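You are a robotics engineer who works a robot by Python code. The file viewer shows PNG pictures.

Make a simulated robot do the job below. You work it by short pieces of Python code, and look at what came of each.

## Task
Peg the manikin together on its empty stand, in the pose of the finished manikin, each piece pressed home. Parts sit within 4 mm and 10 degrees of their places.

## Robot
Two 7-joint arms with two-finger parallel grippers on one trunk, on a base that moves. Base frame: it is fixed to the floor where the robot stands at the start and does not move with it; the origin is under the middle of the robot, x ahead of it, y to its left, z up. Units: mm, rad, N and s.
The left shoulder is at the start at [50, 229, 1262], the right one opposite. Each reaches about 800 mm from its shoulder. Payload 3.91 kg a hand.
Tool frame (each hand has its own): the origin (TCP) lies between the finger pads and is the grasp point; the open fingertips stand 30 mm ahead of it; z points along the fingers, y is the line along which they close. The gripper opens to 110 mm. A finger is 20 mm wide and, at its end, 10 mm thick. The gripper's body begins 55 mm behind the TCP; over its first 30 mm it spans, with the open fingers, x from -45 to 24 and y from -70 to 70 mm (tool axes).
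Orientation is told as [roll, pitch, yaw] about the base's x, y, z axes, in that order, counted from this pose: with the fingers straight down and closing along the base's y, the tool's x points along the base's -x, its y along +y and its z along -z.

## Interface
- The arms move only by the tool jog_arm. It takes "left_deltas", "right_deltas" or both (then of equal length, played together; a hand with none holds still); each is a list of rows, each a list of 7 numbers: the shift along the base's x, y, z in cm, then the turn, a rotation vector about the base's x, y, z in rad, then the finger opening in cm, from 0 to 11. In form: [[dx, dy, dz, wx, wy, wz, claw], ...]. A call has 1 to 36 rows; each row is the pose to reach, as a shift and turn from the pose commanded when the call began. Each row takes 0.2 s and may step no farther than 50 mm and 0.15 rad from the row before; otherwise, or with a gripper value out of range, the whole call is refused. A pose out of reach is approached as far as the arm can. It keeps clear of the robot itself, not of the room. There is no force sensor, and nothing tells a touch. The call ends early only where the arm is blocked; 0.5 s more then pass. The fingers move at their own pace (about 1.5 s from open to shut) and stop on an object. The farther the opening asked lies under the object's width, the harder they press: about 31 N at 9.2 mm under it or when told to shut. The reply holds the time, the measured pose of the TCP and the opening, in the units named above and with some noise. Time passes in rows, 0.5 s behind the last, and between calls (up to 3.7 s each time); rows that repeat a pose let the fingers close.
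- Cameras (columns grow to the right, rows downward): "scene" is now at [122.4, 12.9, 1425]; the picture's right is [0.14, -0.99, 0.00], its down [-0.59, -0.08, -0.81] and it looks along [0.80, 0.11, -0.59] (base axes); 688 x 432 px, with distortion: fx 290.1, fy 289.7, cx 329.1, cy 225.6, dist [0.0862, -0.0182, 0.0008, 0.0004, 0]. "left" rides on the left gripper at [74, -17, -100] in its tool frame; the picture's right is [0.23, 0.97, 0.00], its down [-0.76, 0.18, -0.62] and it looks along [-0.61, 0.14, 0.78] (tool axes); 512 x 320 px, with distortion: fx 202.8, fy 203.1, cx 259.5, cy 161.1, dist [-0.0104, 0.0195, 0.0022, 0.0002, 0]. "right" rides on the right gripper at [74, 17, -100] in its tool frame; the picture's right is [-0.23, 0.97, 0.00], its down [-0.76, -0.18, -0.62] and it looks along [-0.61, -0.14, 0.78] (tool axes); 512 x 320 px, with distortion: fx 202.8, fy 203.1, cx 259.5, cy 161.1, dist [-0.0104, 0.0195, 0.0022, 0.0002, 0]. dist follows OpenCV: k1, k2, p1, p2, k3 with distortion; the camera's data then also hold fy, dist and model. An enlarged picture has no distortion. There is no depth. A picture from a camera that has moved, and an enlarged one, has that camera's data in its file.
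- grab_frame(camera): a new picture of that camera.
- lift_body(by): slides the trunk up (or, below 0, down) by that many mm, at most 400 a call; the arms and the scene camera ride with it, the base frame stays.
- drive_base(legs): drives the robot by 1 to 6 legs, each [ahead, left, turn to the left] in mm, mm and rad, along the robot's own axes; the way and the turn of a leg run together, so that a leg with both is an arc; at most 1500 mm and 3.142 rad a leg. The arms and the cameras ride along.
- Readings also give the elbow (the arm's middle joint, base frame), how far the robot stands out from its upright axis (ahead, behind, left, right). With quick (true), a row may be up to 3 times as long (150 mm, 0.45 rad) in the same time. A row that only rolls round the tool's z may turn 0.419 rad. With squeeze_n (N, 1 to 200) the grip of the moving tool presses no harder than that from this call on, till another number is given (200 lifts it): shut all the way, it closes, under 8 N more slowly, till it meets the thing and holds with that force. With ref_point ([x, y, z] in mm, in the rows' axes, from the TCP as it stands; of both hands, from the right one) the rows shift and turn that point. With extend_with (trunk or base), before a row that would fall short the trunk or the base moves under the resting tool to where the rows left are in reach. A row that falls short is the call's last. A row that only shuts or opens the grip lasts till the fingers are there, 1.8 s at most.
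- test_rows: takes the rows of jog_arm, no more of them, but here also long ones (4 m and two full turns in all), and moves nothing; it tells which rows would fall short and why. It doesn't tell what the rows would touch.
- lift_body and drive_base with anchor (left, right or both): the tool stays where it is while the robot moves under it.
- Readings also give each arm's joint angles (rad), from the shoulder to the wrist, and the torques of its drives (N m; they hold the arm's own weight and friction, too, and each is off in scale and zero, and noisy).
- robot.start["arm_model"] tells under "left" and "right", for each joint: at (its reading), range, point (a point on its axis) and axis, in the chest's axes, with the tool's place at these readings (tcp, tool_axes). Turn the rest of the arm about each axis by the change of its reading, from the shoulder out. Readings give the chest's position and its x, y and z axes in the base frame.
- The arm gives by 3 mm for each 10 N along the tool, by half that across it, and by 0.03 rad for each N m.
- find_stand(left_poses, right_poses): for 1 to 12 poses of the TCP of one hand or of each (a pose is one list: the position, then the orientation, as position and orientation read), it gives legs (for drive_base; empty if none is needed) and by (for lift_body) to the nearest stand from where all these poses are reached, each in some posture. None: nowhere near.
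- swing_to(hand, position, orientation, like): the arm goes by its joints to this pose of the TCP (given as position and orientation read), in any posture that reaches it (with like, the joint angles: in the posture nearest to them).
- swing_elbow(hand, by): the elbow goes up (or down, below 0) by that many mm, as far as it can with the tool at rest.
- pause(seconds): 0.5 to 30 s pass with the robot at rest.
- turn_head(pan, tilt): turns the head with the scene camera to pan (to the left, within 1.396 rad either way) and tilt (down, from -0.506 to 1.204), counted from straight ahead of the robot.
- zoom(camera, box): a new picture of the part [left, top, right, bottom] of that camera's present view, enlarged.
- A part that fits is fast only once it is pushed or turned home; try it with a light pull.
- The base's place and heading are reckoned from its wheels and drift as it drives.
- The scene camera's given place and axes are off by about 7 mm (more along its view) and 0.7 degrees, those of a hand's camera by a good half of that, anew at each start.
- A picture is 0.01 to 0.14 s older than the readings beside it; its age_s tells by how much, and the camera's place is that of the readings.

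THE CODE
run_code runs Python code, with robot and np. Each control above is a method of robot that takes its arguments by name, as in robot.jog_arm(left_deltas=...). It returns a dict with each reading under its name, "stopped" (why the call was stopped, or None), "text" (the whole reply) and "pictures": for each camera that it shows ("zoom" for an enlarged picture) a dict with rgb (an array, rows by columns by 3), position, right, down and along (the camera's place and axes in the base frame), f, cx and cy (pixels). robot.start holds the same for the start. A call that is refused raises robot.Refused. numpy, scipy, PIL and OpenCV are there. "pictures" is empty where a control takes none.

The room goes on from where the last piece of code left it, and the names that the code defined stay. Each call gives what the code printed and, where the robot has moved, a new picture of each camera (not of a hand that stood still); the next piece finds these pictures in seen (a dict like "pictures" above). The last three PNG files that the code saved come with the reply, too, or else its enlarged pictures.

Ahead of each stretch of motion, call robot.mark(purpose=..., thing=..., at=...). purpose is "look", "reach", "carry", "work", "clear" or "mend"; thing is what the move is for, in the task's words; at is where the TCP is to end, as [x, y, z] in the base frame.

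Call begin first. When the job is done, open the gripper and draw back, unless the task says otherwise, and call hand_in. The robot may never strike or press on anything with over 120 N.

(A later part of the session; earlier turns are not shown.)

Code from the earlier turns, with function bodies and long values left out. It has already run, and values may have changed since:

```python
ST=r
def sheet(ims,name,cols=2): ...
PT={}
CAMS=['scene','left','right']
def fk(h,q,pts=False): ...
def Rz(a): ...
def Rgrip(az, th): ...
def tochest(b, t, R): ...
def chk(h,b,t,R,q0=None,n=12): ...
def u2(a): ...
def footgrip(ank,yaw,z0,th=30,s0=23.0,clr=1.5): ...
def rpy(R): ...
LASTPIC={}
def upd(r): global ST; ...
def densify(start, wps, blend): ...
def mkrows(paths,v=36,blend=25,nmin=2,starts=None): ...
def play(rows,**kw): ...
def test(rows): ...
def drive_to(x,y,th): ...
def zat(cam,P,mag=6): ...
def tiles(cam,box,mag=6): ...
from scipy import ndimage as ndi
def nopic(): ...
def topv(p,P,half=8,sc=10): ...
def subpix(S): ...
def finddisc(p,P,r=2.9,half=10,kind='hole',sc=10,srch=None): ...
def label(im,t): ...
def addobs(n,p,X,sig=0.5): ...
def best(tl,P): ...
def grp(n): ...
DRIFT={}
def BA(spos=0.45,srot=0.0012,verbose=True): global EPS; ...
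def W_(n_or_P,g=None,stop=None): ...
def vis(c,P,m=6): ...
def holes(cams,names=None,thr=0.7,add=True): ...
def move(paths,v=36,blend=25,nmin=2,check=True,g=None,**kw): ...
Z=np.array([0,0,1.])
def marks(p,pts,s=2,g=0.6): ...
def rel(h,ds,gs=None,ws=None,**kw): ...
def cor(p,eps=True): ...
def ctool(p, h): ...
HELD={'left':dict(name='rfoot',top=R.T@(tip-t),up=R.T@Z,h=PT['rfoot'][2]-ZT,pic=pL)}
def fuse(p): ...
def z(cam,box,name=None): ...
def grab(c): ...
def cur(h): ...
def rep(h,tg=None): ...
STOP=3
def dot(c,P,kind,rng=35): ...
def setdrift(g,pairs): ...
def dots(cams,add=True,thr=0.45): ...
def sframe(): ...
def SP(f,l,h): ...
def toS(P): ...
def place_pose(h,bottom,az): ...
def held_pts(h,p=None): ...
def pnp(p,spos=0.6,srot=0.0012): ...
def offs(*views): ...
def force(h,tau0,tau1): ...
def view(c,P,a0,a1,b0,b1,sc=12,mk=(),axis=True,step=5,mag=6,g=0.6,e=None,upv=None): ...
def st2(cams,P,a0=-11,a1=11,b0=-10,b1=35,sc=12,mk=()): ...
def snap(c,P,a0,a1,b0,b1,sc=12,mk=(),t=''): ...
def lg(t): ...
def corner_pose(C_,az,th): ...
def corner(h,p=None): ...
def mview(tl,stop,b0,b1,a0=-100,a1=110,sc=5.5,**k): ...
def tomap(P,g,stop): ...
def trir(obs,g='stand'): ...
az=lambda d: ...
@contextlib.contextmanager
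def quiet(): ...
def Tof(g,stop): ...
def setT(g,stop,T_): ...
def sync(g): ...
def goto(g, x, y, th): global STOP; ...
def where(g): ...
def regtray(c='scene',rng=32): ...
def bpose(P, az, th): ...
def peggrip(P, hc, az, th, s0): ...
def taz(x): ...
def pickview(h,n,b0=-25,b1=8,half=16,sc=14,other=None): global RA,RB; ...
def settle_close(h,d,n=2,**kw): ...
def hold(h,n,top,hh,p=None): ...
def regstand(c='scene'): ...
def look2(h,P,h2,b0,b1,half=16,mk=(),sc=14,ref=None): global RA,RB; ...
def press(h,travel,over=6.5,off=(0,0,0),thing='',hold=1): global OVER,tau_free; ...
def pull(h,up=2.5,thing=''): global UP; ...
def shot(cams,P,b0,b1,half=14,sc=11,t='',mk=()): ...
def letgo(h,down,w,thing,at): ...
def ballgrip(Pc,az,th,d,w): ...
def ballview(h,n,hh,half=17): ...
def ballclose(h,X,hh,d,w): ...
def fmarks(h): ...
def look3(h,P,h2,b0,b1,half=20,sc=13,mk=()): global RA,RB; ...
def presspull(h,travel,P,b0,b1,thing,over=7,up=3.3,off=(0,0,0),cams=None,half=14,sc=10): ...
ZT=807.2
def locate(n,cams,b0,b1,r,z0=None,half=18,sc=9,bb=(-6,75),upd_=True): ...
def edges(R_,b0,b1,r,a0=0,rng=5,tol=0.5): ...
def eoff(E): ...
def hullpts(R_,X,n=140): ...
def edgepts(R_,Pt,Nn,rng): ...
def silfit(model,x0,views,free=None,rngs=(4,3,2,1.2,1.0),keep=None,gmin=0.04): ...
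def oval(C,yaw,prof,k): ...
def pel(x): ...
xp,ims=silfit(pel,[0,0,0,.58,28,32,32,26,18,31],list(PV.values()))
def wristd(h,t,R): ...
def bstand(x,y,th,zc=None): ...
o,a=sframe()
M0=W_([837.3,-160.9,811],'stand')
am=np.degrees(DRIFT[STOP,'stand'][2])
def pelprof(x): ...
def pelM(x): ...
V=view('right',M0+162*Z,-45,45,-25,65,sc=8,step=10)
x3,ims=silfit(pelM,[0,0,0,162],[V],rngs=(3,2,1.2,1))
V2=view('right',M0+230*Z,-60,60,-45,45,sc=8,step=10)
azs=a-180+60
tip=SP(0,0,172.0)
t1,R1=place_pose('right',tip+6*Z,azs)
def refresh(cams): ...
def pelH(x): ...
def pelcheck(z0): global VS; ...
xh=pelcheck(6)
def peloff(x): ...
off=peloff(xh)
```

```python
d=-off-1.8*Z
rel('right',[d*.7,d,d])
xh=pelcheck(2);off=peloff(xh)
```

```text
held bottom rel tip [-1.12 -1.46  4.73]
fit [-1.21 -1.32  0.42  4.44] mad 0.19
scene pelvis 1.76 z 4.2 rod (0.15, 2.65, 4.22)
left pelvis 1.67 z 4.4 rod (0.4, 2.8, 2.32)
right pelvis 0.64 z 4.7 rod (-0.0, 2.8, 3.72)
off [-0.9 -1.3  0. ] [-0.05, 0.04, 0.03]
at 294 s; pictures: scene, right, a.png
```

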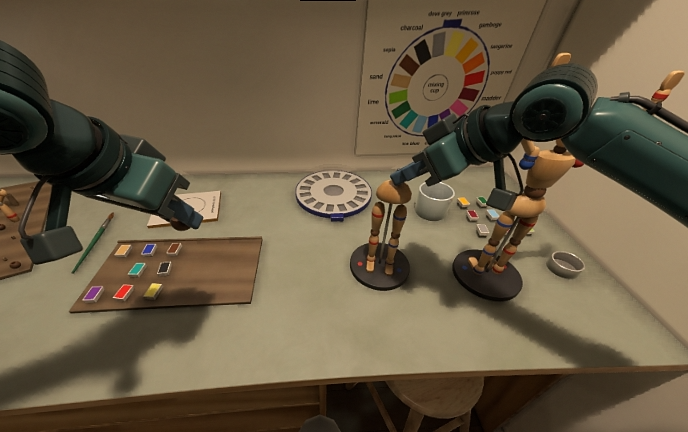

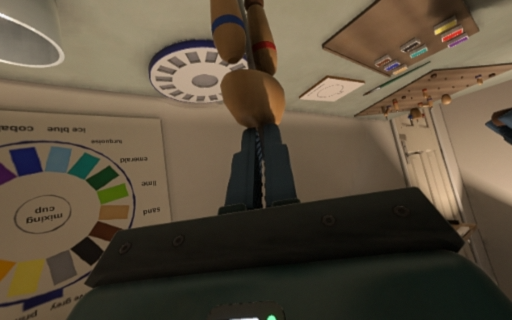

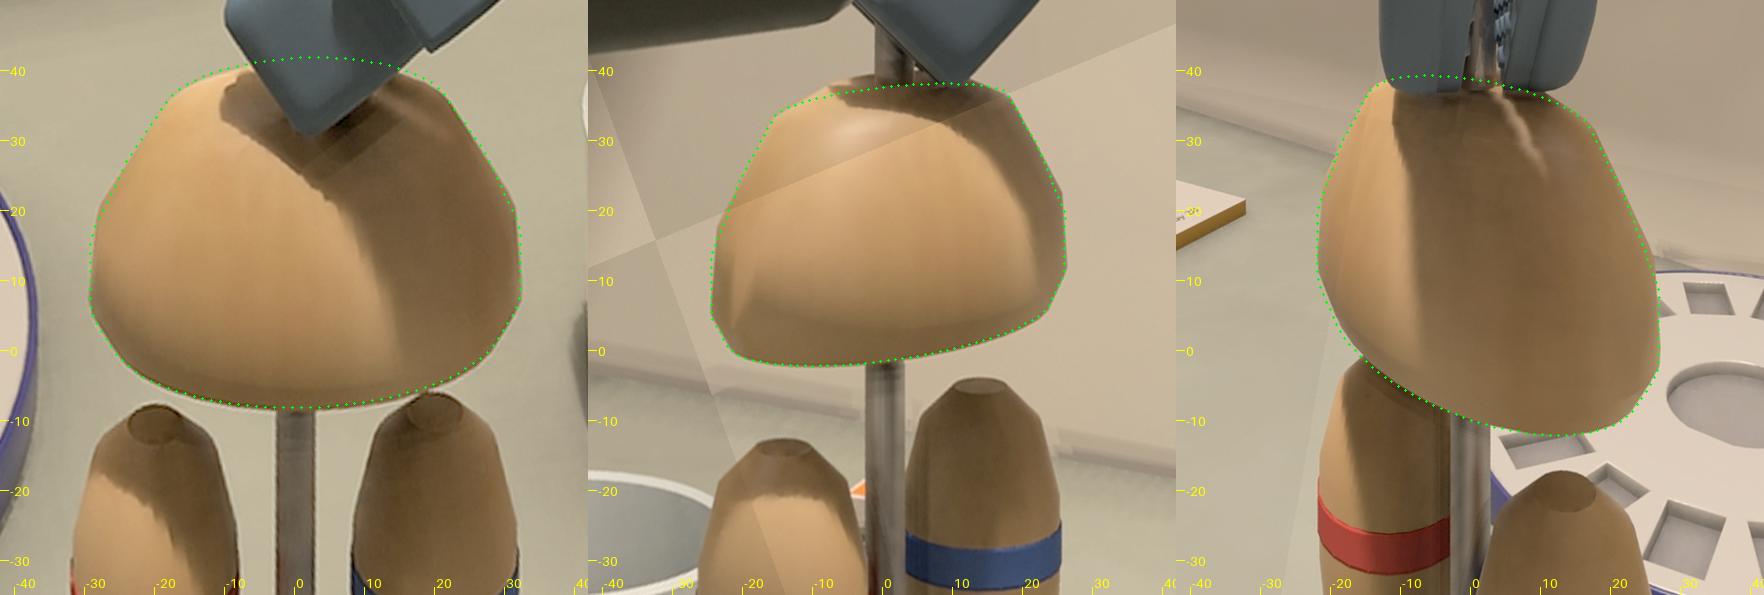

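```python
d=-off*0.8-2.8*Z
rel('right',[d*.6,d,d])
xh=pelcheck(2);off=peloff(xh)
```

```text
held bottom rel tip [-0.93 -1.39  2.  ]
fit [-1.15 -1.1   0.93  1.34] mad 0.28
scene pelvis 1.52 z 0.7 rod (0.05, 2.75, 4.47)
left pelvis 1.55 z 1.3 rod (0.35, 2.75, 2.45)
right pelvis 0.65 z 1.9 rod (-0.1, 2.85, 2.97)
off [-0.76 -1.29  0.  ] [0.02, -0.02, -0.02]
at 294 s; pictures: scene, right, a.png
```

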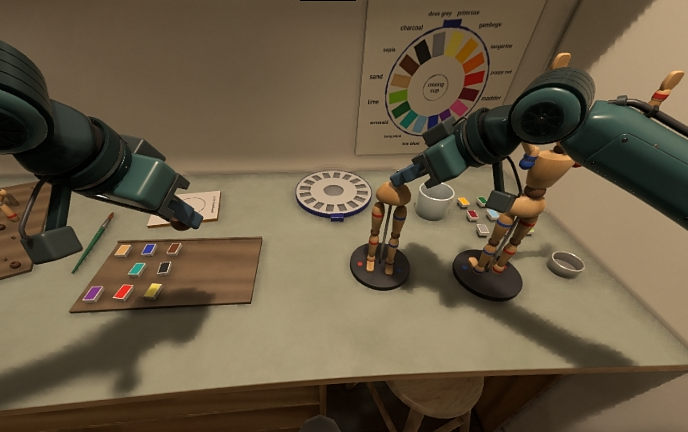

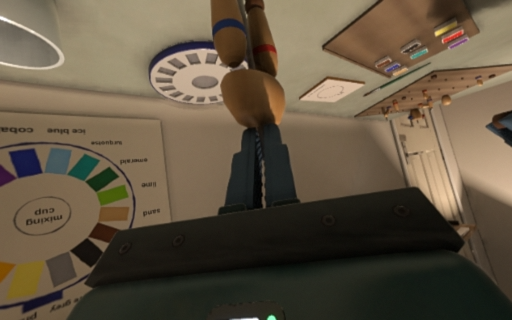

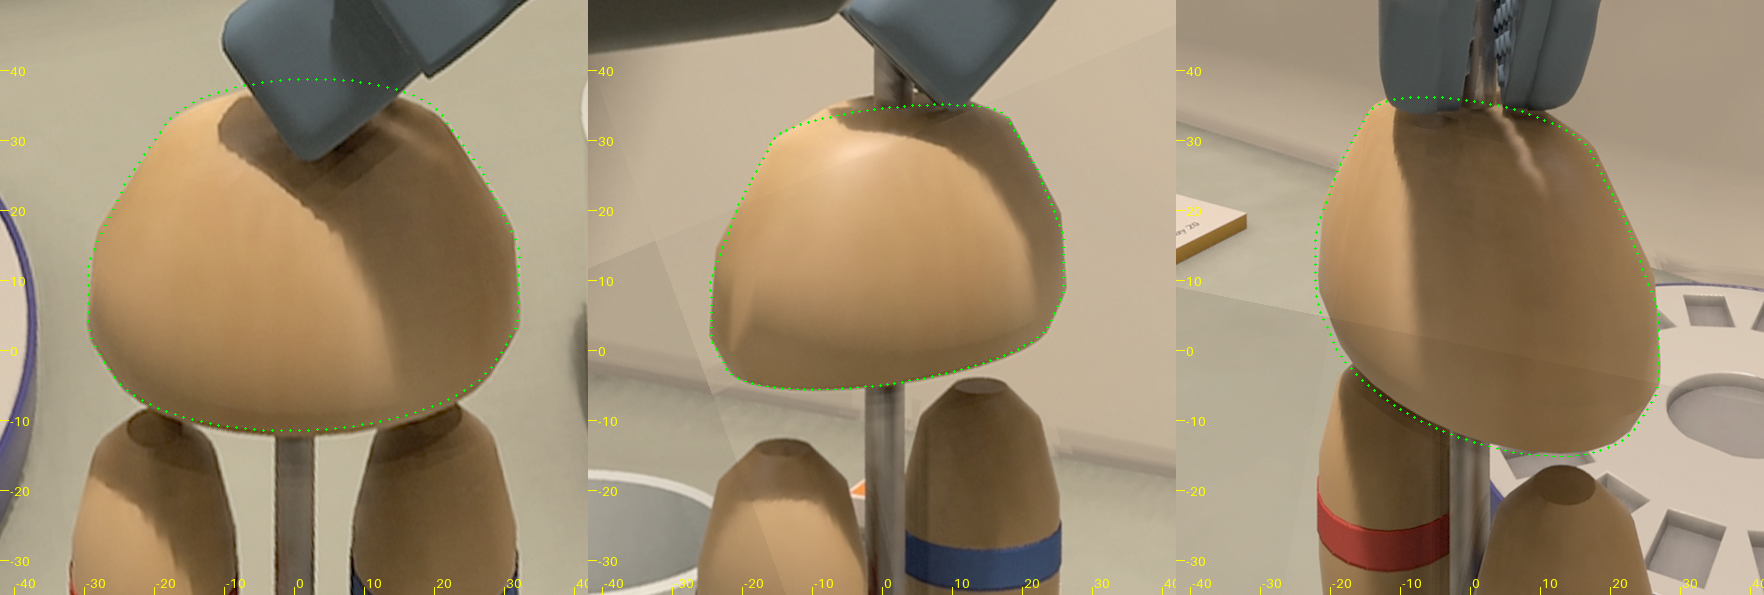

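```python
presspull('right',9.3,tip,-30,40,'pelvis',over=7.5,up=3.3,off=off,cams=['left','scene'],half=36,sc=6)
```

```text
pressed F [-0.81 -4.38 10.94]
pressed left held top, bottom in stand frame [ 179.62 -286.57  227.  ] [ 179.47 -286.42  208.9 ]
pulled F [-3.41 -4.85 -3.42]
pulled left held top, bottom in stand frame [ 178.25 -286.6   226.16] [ 178.09 -286.45  208.06]
at 297 s; pictures: scene, right, a.png
```

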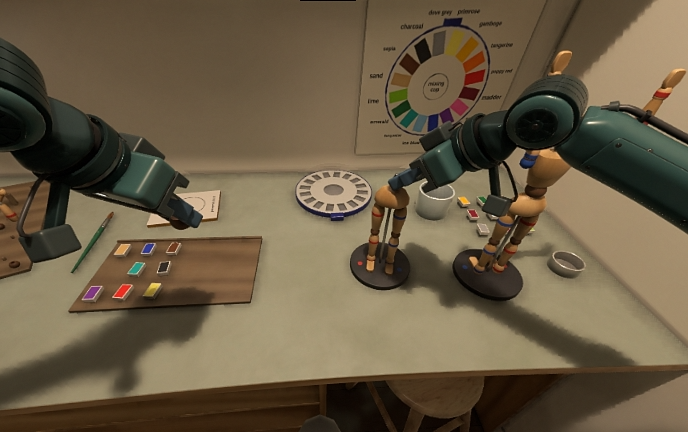

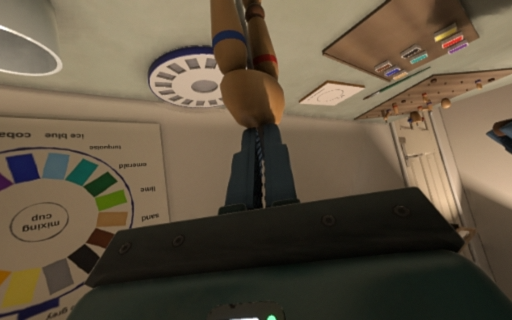

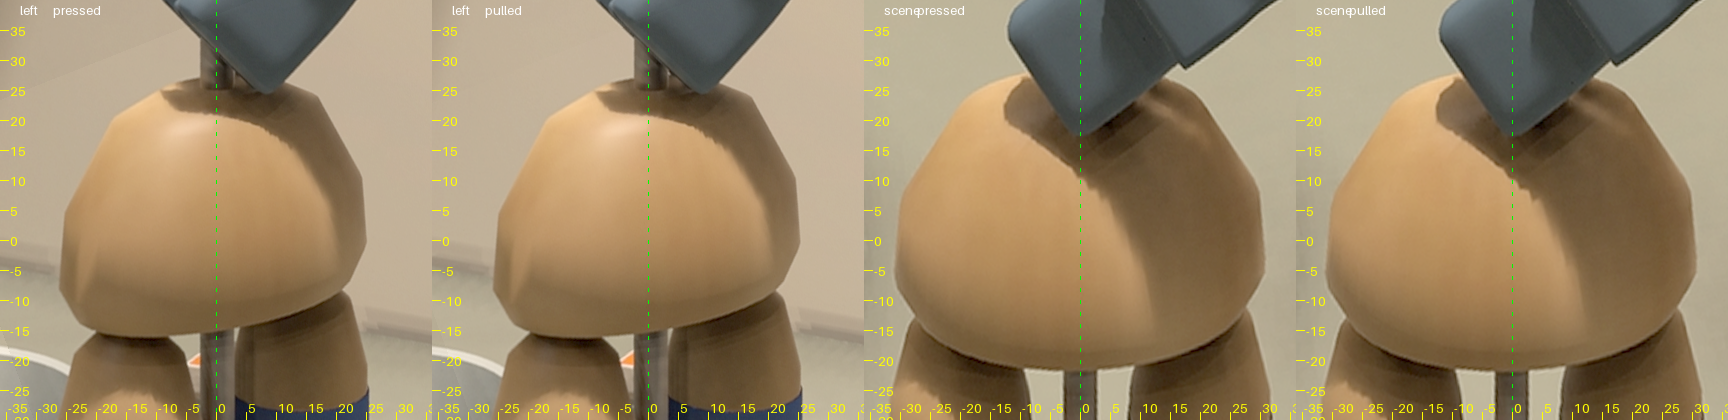

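```python
cR=bpose([420,-200,1040],15,40)
letgo('right',3.3,26,'pelvis',cR[0])
t,R=cur('right')
move({'right':[(t+15*Z-35*u2(azs),R),cR]},v=36)
refresh(CAMS)
VS=[view(c,tip,-42,42,-35,60,sc=7,step=10,mk=[tip,SP(0,0,224)]) for c in CAMS]
x,ims=silfit(pelH,[0,0,0,-8],VS,rngs=(3,2,1.2,1),keep=lambda R_,Pt,Nn:Nn[:,1]<0.6)
for V in VS: print(edges(V,35,47,2.8,rng=4,tol=.2))
sheet(ims,'a.png',cols=3)
```

```text
right t [ 637.83  -68.04 1037.99] rpy [ -0.08 -40.4    3.55] w 26.3 q [ 1.22  1.13 -1.01  2.42  1.07 -1.43  0.95] | read-cam [-0.07  0.28 -0.78] | err [-0.64 -1.   -2.01] [-0.04 -0.41  0.18] deg
fit [-0.17 -0.17 -0.39 -8.65] mad 0.19
(0.15, 2.8, 1.88)
(0.25, 2.75, 2.45)
(0.3, 2.6, 0.74)
at 300 s; pictures: scene, right, a.png
```

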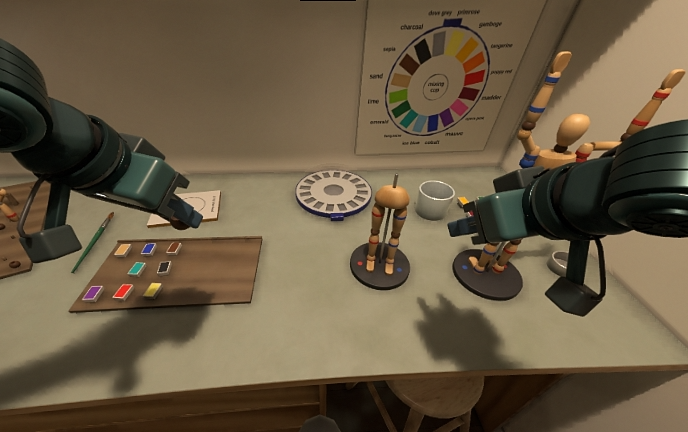

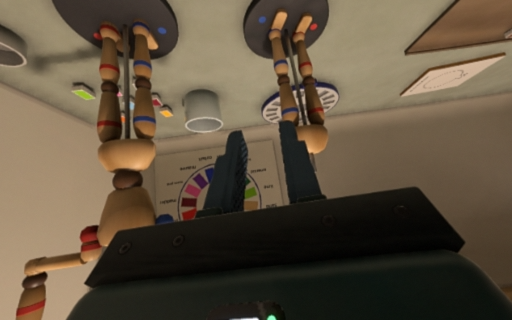

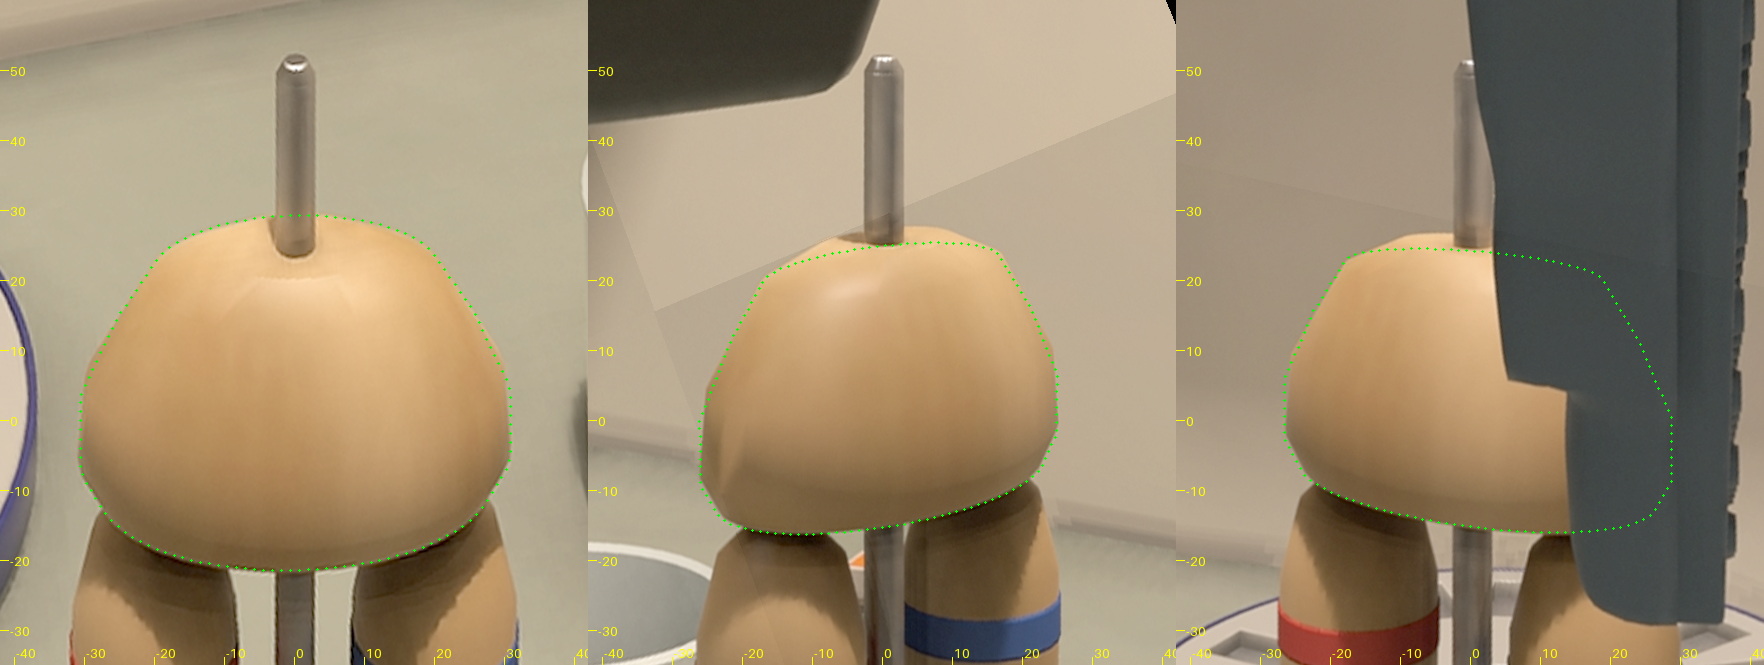

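```python
azs=a-180-55
tip=SP(0,0,223.6)+[-0.15,-0.15,0]
t1,R1=place_pose('left',tip+6*Z,azs)
robot.mark(purpose='carry',thing='waist ball onto the pelvis peg',at=(t1-32*Z).tolist())
move({'left':[(t1+22*Z-30*u2(azs),R1),(t1,R1)]},v=30)
def lathe(C,prof): return oval(C,0,prof,1)
def ballprof(r,hh,n=7): return [(z_,np.sqrt(r*r-(z_-hh/2)**2)) for z_ in np.linspace(0,hh,n)]
def genoff(h,prof,cams,pb,half=24,b=(-28,32),sc=9,keep=None,rp=2.8):
    # offset of the held, round part from the peg at tip, view by view
    global VS
    refresh(cams);tp,bt=held_pts(h);x0=bt-tip;print('held bottom rel tip',x0)
    VS=[view(c,tip,-half,half,*b,sc=sc,step=5,mk=[tip]) for c in cams];vs=[];ims=[];zs=[]
    for V in VS:
        m=lambda y:lathe(tip+x0+y[0]*V.e+y[1]*Z,prof)
        with quiet(): y,im=silfit(m,[0,0],[V],rngs=(2.5,1.5,1,.8),keep=keep)
        pa=V.e@x0+y[0];e=edges(V,*pb,rp,rng=4,tol=.2);print(V.p['cam'],'part',round(pa,2),'z',round(x0[2]+y[1],1),'peg',e);vs.append((V,pa-e[0]));ims+=im;zs.append(x0[2]+y[1])
    off=offs(*vs);print('off',off,[round(float(v[0].e@off-v[1]),2) for v in vs]);sheet(ims,'a.png',cols=len(ims));return off
WB=ballprof(14.2,18.1)
off=genoff('left',WB,['left','scene','right'],(-20,-8))
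```

```text
left t [ 780.95   -3.29 1074.21] rpy [  0.49 -27.83 -78.89] w 27.8 q [ 1.51 -0.01 -1.12  1.12  1.35 -1.46 -0.1 ] | read-cam [ 0.3  -1.22  0.18] | err [-0.04  2.02  0.92] [ 0.   -0.23  0.09] deg
held bottom rel tip [0.1  2.03 6.93]
left part -0.52 z 7.0 peg (0.15, 2.8, 1.72)
scene part -1.36 z 5.7 peg (0.1, 2.75, 1.91)
right part -0.89 z 6.7 peg (0.05, 2.6, 0.9)
off [0.45 1.18 0.  ] [-0.12, 0.2, -0.15]
at 304 s; pictures: scene, left, a.png
```

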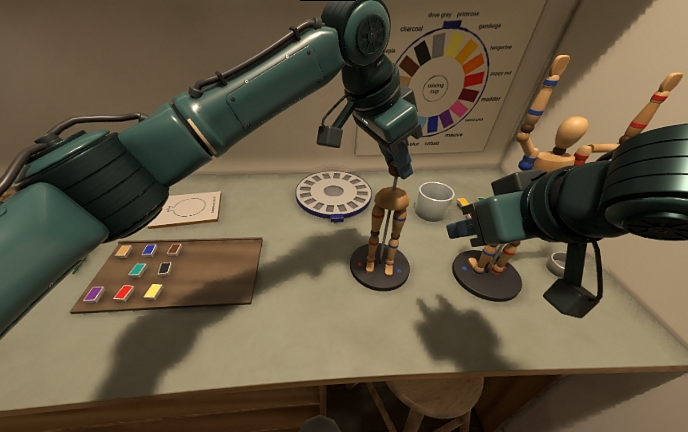

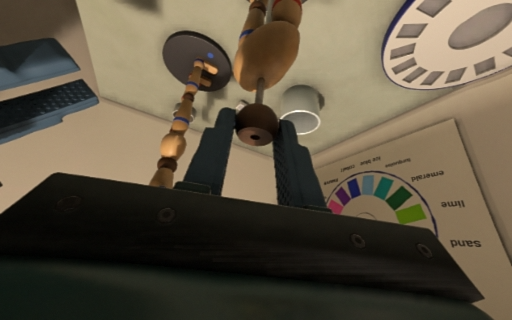

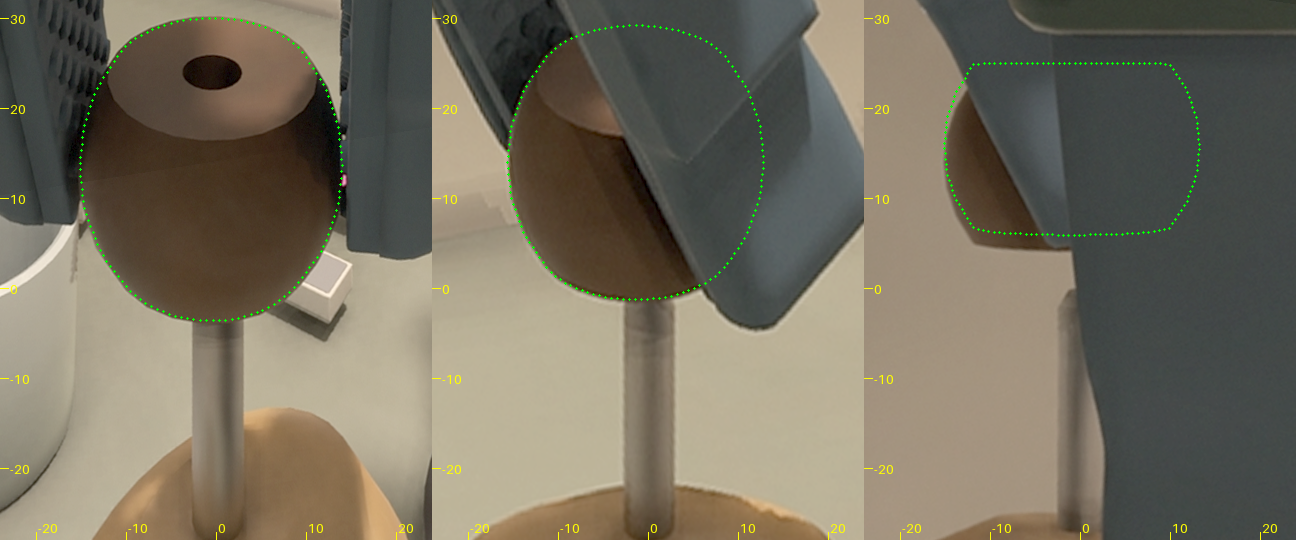

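```python
d=-off-3.5*Z
rel('left',[d*.6,d,d])
off=genoff('left',WB,['left','scene'],(-20,-10))
```

```text
held bottom rel tip [-1.08 -1.4   2.2 ]
left part 1.69 z 2.3 peg (1.0, 2.85, 1.5)
scene part 1.22 z 2.1 peg (0.15, 2.8, 2.17)
off [-0.38 -1.    0.  ] [0.0, 0.0]
at 305 s; pictures: scene, left, a.png
```

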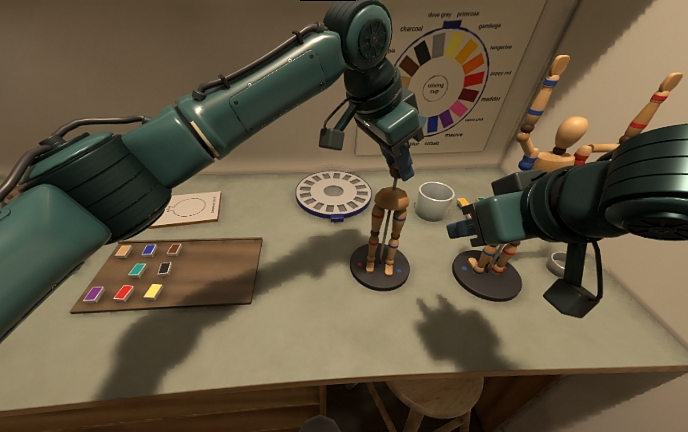

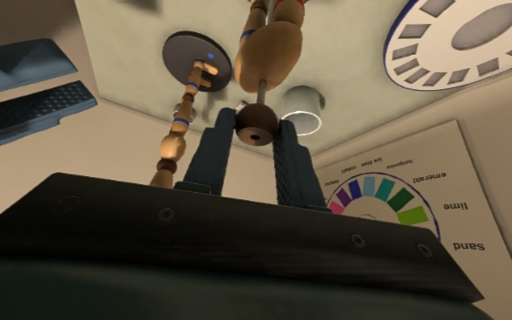

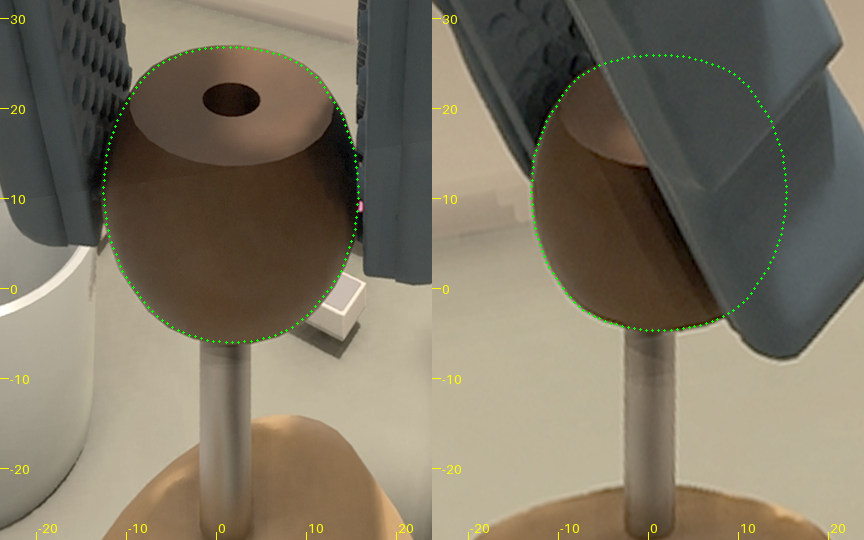

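```python
tau_free=ST['left_joint torques']
robot.mark(purpose='work',thing='waist ball threaded onto the pelvis peg',at=(cur('left')[0]-28*Z).tolist())
o_=-off*1.4
rel('left',[o_-k*Z for k in(0.8,3,6,9)])
Fz=force('left',tau_free,ST['left_joint torques']);print(Fz)
A=shot(['left','scene'],tip,-32,24,half=24,sc=8,t='in')
if Fz[2]<4.5:
    rel('left',[-k*Z for k in(5,11,16,19,21.5,22.5)])
    print(force('left',tau_free,ST['left_joint torques']))
    A+=shot(['left','scene','right'],tip,-42,14,half=24,sc=8,t='down')
sheet(A,'a.png',cols=len(A))
```

```text
[-0.63  1.41 -0.19]
in left held top, bottom in stand frame [  0.18   0.68 234.22] [  0.1    0.65 216.12]
[1.39 0.97 4.1 ]
down left held top, bottom in stand frame [  0.47   0.57 215.24] [  0.37   0.59 197.14]
at 307 s; pictures: scene, left, a.png
```

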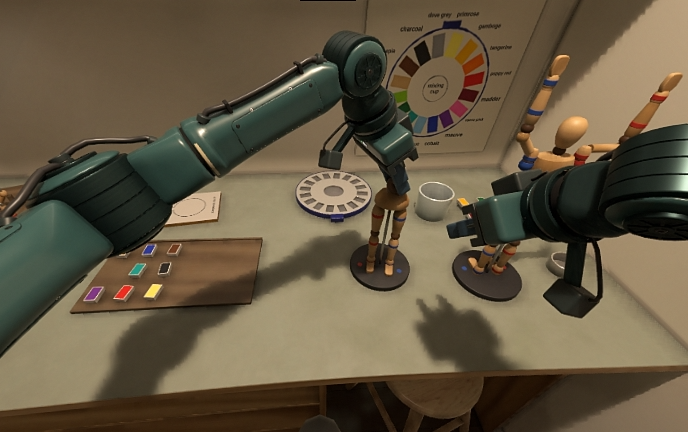

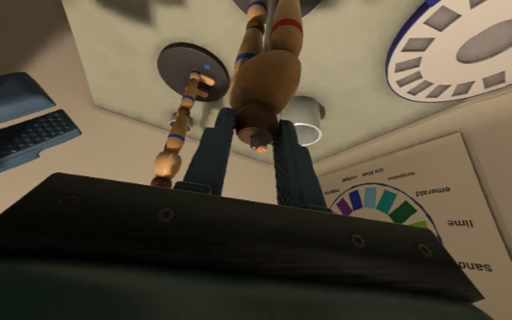

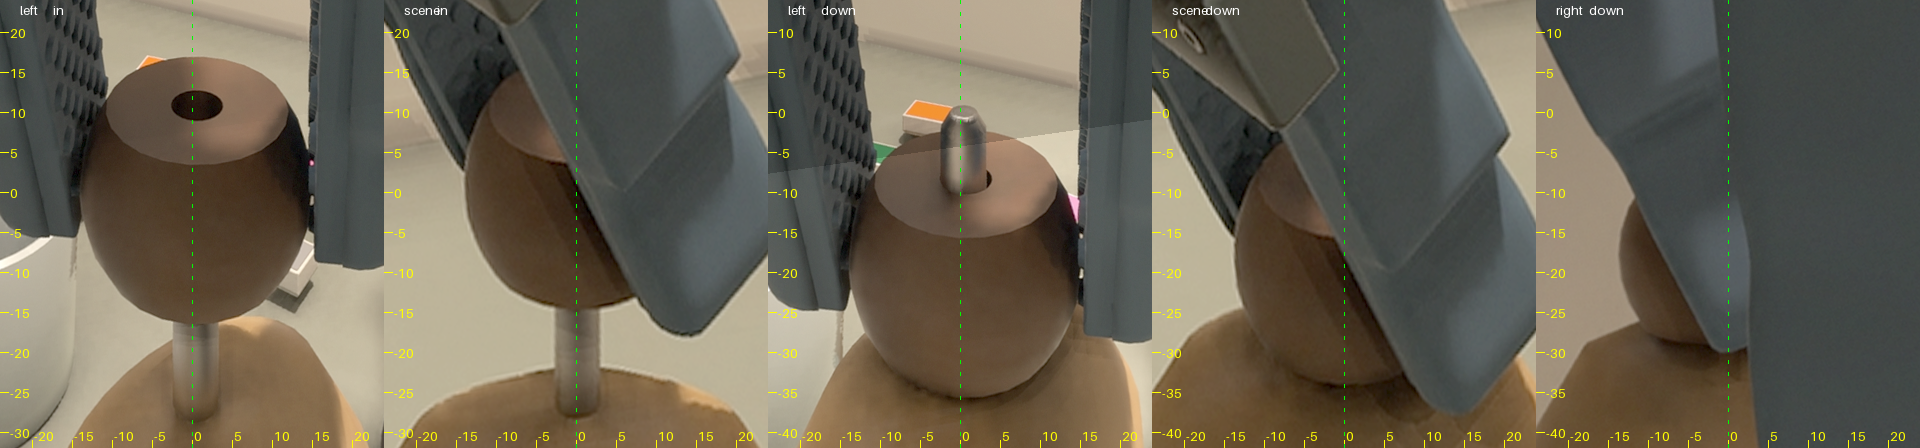

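```python
rel('left',[-2*Z,-3*Z]);print(force('left',tau_free,ST['left_joint torques']))
cL=bpose([430,200,1050],-20,40)
robot.mark(purpose='clear',thing='waist ball',at=cL[0].tolist())
rel('left',[3*Z,5.5*Z,5.5*Z],gs=[0,0,42]);HELD.pop('left')
t,R=cur('left')
move({'left':[(t+30*Z-22*u2(azs),R),(t+45*Z-70*u2(azs),R,36),(*cL,30)]},v=40)
refresh(CAMS)
VS=[view(c,tip,-35,35,-70,15,sc=7,step=10,mk=[tip]) for c in CAMS]
sheet([V.im for V in VS],'a.png',cols=3)
```

```text
[ 1.7  -0.94 11.37]
left t [ 731.06  321.1  1050.61] rpy [ -0.12 -40.07 -31.88] w 30.0 q [ 1.16  1.09 -0.91  2.35  1.13 -1.42  0.81] | read-cam [-1.52 -2.4   0.37] | err [ 1.76 -1.44  0.61] [-0.12 -0.01 -0.28] deg
at 311 s; pictures: scene, left, a.png
```

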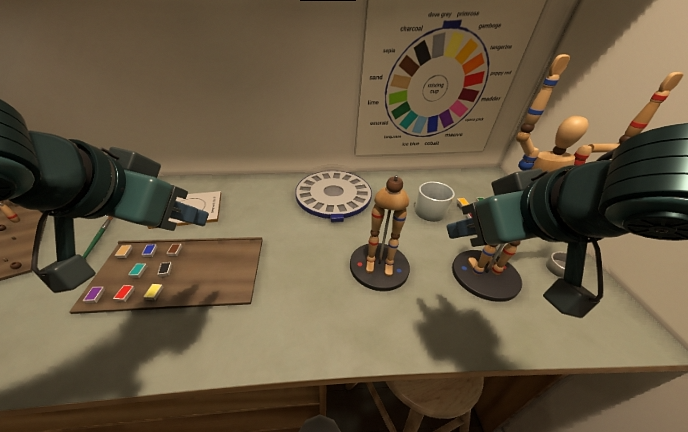

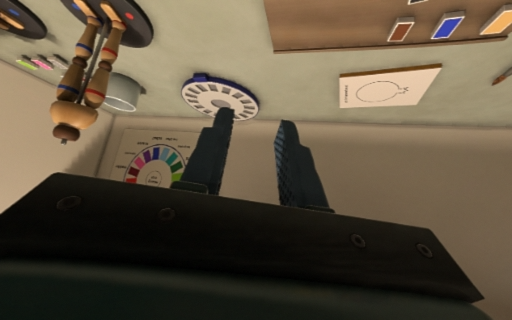

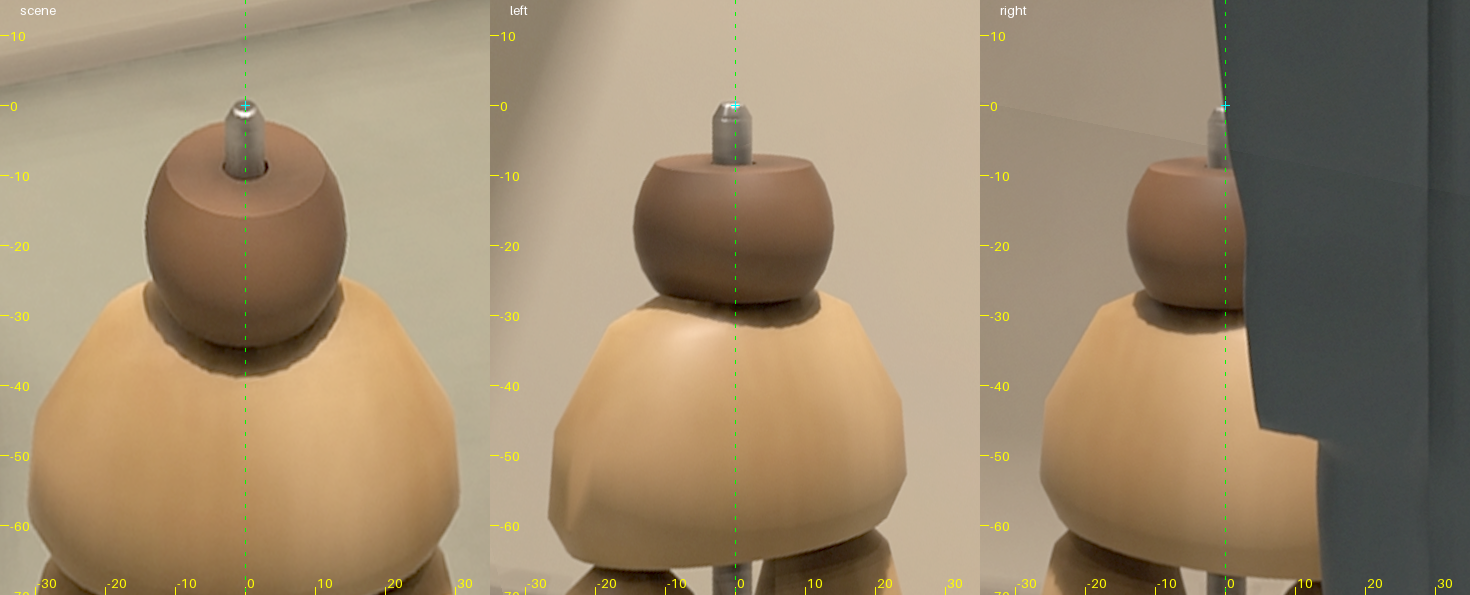

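```python
robot.mark(purpose='reach',thing='chest and neck ball on the tray',at=W_('chestB').tolist())
goto('tray',410,1050,-0.022)
regtray()
with quiet(): holes(CAMS)
for c in CAMS: pnp(LASTPIC[c])
PT['chest']=(PT['chestB']+PT['chestR'])/2*[1,1,0]+(ZT+75)*Z
ims=[]
for c in CAMS:
    P=W_('chest')*[1,1,0]+ZT*Z
    V=view(c,P,-60,60,-15,90,sc=5,step=10,mk=[W_('chest'),W_('chestB'),W_('chestR')]);ims.append(V.im)
sheet(ims,'a.png',cols=3)
```

```text
base [445.4, 1057.3, -0.127] dt 7.7000000000000455
drift [  33.38 -102.67] -7.744770809883425
{'ballL': [0.0, -0.0], 'ballR': [0.0, -0.0], 'ballM': [-0.1, 0.0]} robot in map [ 398.71 1076.76    0.01]
at 319 s; pictures: scene, right, left, a.png
```

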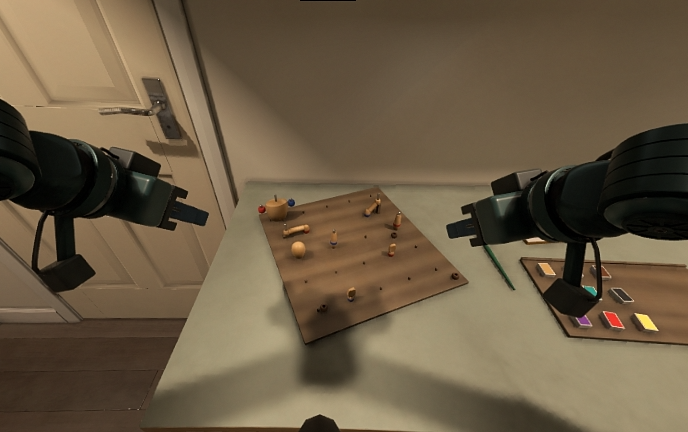

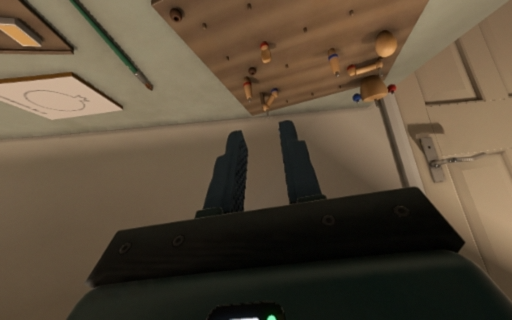

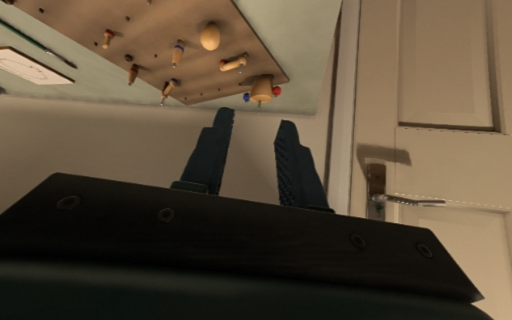

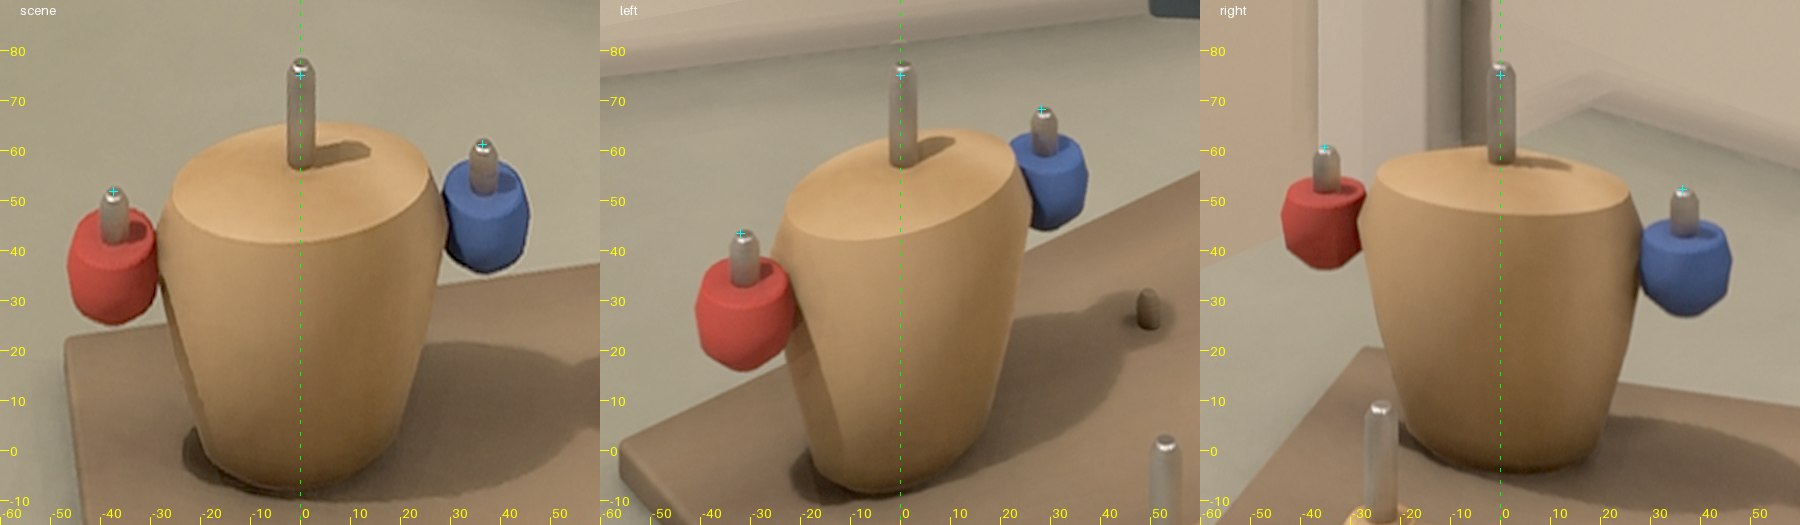

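```python
PT['chest'][2]=ZT+77.3
Ct=np.array([1030,1015,ZT]);Cw=W_(Ct,'tray')
TV=view('scene',Cw,-290,290,-260,260,sc=2.5,step=50,e=[0,-1,0],upv=[1,0,0],mag=4,mk=[W_(n) for n in('cFL','cR','pin1','pin2','pin3','pin4','pin5')])
TV.im.save('a.png')
```

```text
at 319 s; pictures: a.png
```

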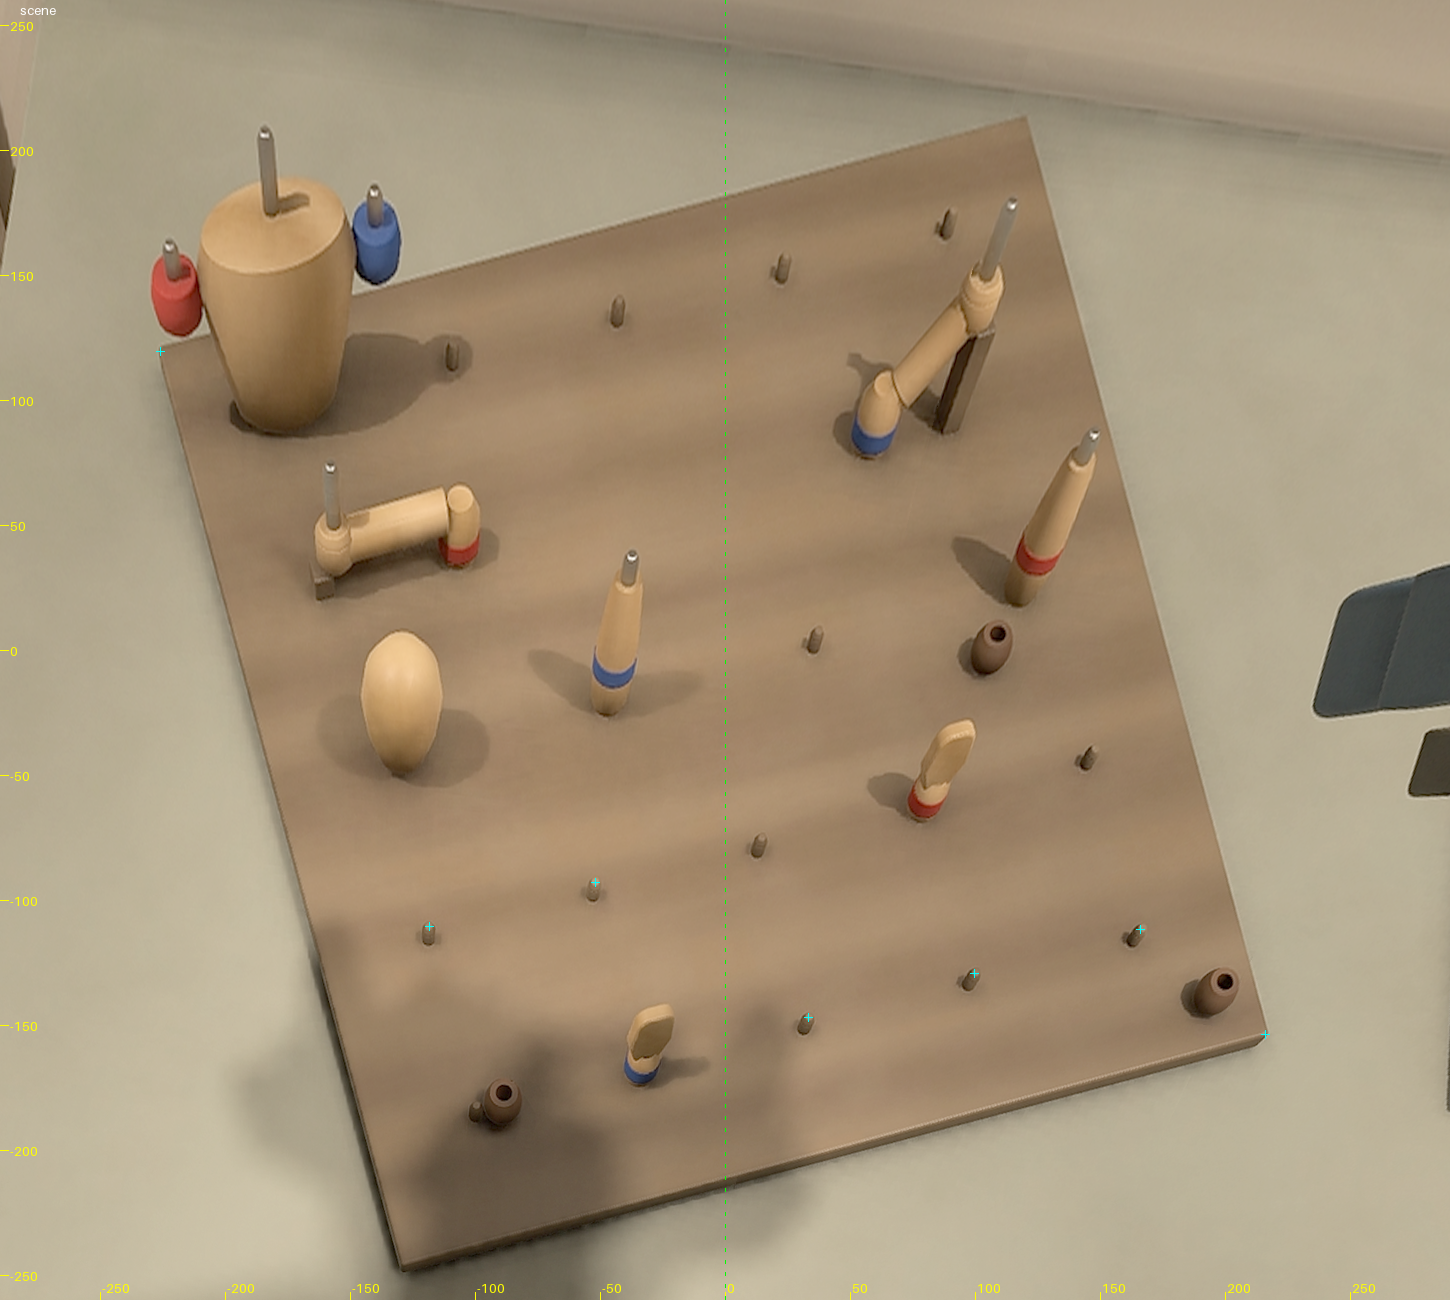

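```python
def box(C,yaw,hx,hy,th): return np.array([[sx*hx,sy*hy,z_] for sx in(-1,1) for sy in(-1,1) for z_ in(0,-th)])@Rz(np.radians(yaw)).T+C
xb,ims=silfit(lambda x:box(Cw+[x[0],x[1],0],x[2],x[3],x[4],6.5),[-16,4.7,14.8,189.5,179],[TV],rngs=(4,2.5,1.5,1.2))
TRAYBOX=(tomap(Cw+[xb[0],xb[1],0],'tray',STOP),xb[2]-np.degrees(DRIFT[STOP,'tray'][2]),xb[3],xb[4]);print(TRAYBOX)
def regtray2():
    C=W_(TRAYBOX[0],'tray');y0=taz(TRAYBOX[1])
    V=view('scene',C,-300,300,-290,290,sc=2.5,step=50,e=[0,-1,0],upv=[1,0,0],mag=4)
    m=lambda x:box(C+[x[0],x[1],0],y0+x[2],*TRAYBOX[2:],6.5)
    I=V.rgb.astype(float)+5;Mk=ndi.gaussian_filter(I[...,0]/I[...,1],3)
    # coarse: brown area
    best=(-9,None);gx,gy=np.meshgrid(np.linspace(-1,1,40),np.linspace(-1,1,40));G=np.c_[gx.ravel(),gy.ravel()]
    thr=np.clip(Mk-1.13,-.08,.08)
    for dx in range(-45,46,3):
        for dy in range(-45,46,3):
            for dt in(-2,-1,0,1,2):
                Pn=(G*TRAYBOX[2:])@Rz(np.radians(y0+dt))[:2,:2].T+[dx,dy];u,v=V.px(-Pn[:,1],Pn[:,0])
                s=thr[np.clip(v.astype(int),0,Mk.shape[0]-1),np.clip(u.astype(int),0,Mk.shape[1]-1)].mean()
                if s>best[0]: best=(s,[dx,dy,dt])
    print(best)
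    x,ims=silfit(m,best[1],[V],rngs=(9,6,4,2.5,1.5,1.2))
    cs=box(TRAYBOX[0],TRAYBOX[1],*TRAYBOX[2:],0)[::2];cw=m(x)[::2]
    setdrift('tray',list(zip(cs,cw)));sync('tray');print('robot in map',where('tray'));return ims[0]
keepD=dict(DRIFT);DRIFT[STOP,'tray']=DRIFT[STOP,'tray']+[17,-22,0.01]
im=regtray2();print(keepD[STOP,'tray'],DRIFT[STOP,'tray']);DRIFT.update(keepD)
PT['rsh']=np.array([1058,1127,ZT+22.]);PT['bsh']=np.array([1124,969,ZT+22.]);PT['barm']=np.array([1140,925,ZT+65.]);PT['head']=np.array([969,1139,ZT+43.]);PT['rhand']=np.array([978,929,ZT+32.]);PT['bhand']=np.array([858,1027,ZT+32.])
ims=[]
for n0,n1 in(('rsh','rarm'),('bsh','barm')):
    for c in CAMS:
        P=(W_(n0)+W_(n1))/2*[1,1,0]+ZT*Z
        ims.append(view(c,P,-45,45,-15,80,sc=6,step=10,mk=[W_(n0),W_(n1)]).im)
sheet(ims,'a.png',cols=3)
```

```text
fit [-16.28   4.49  15.18 189.75 179.16] mad 0.23
(array([1013.26, 1017.26,  807.2 ]), np.float64(22.926463548867865), np.float64(189.74786256543385), np.float64(179.15702470646482))
(np.float64(0.07885913512419637), [-18, 21, -1])
fit [-16.63  22.29  -1.27] mad 0.31
drift [  33.79 -102.53] -8.443389124275965
robot in map [ 397.68 1068.98    0.02]
[  33.38 -102.67   -0.14] [  33.79 -102.53   -0.15]
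at 319 s; pictures: a.png
```

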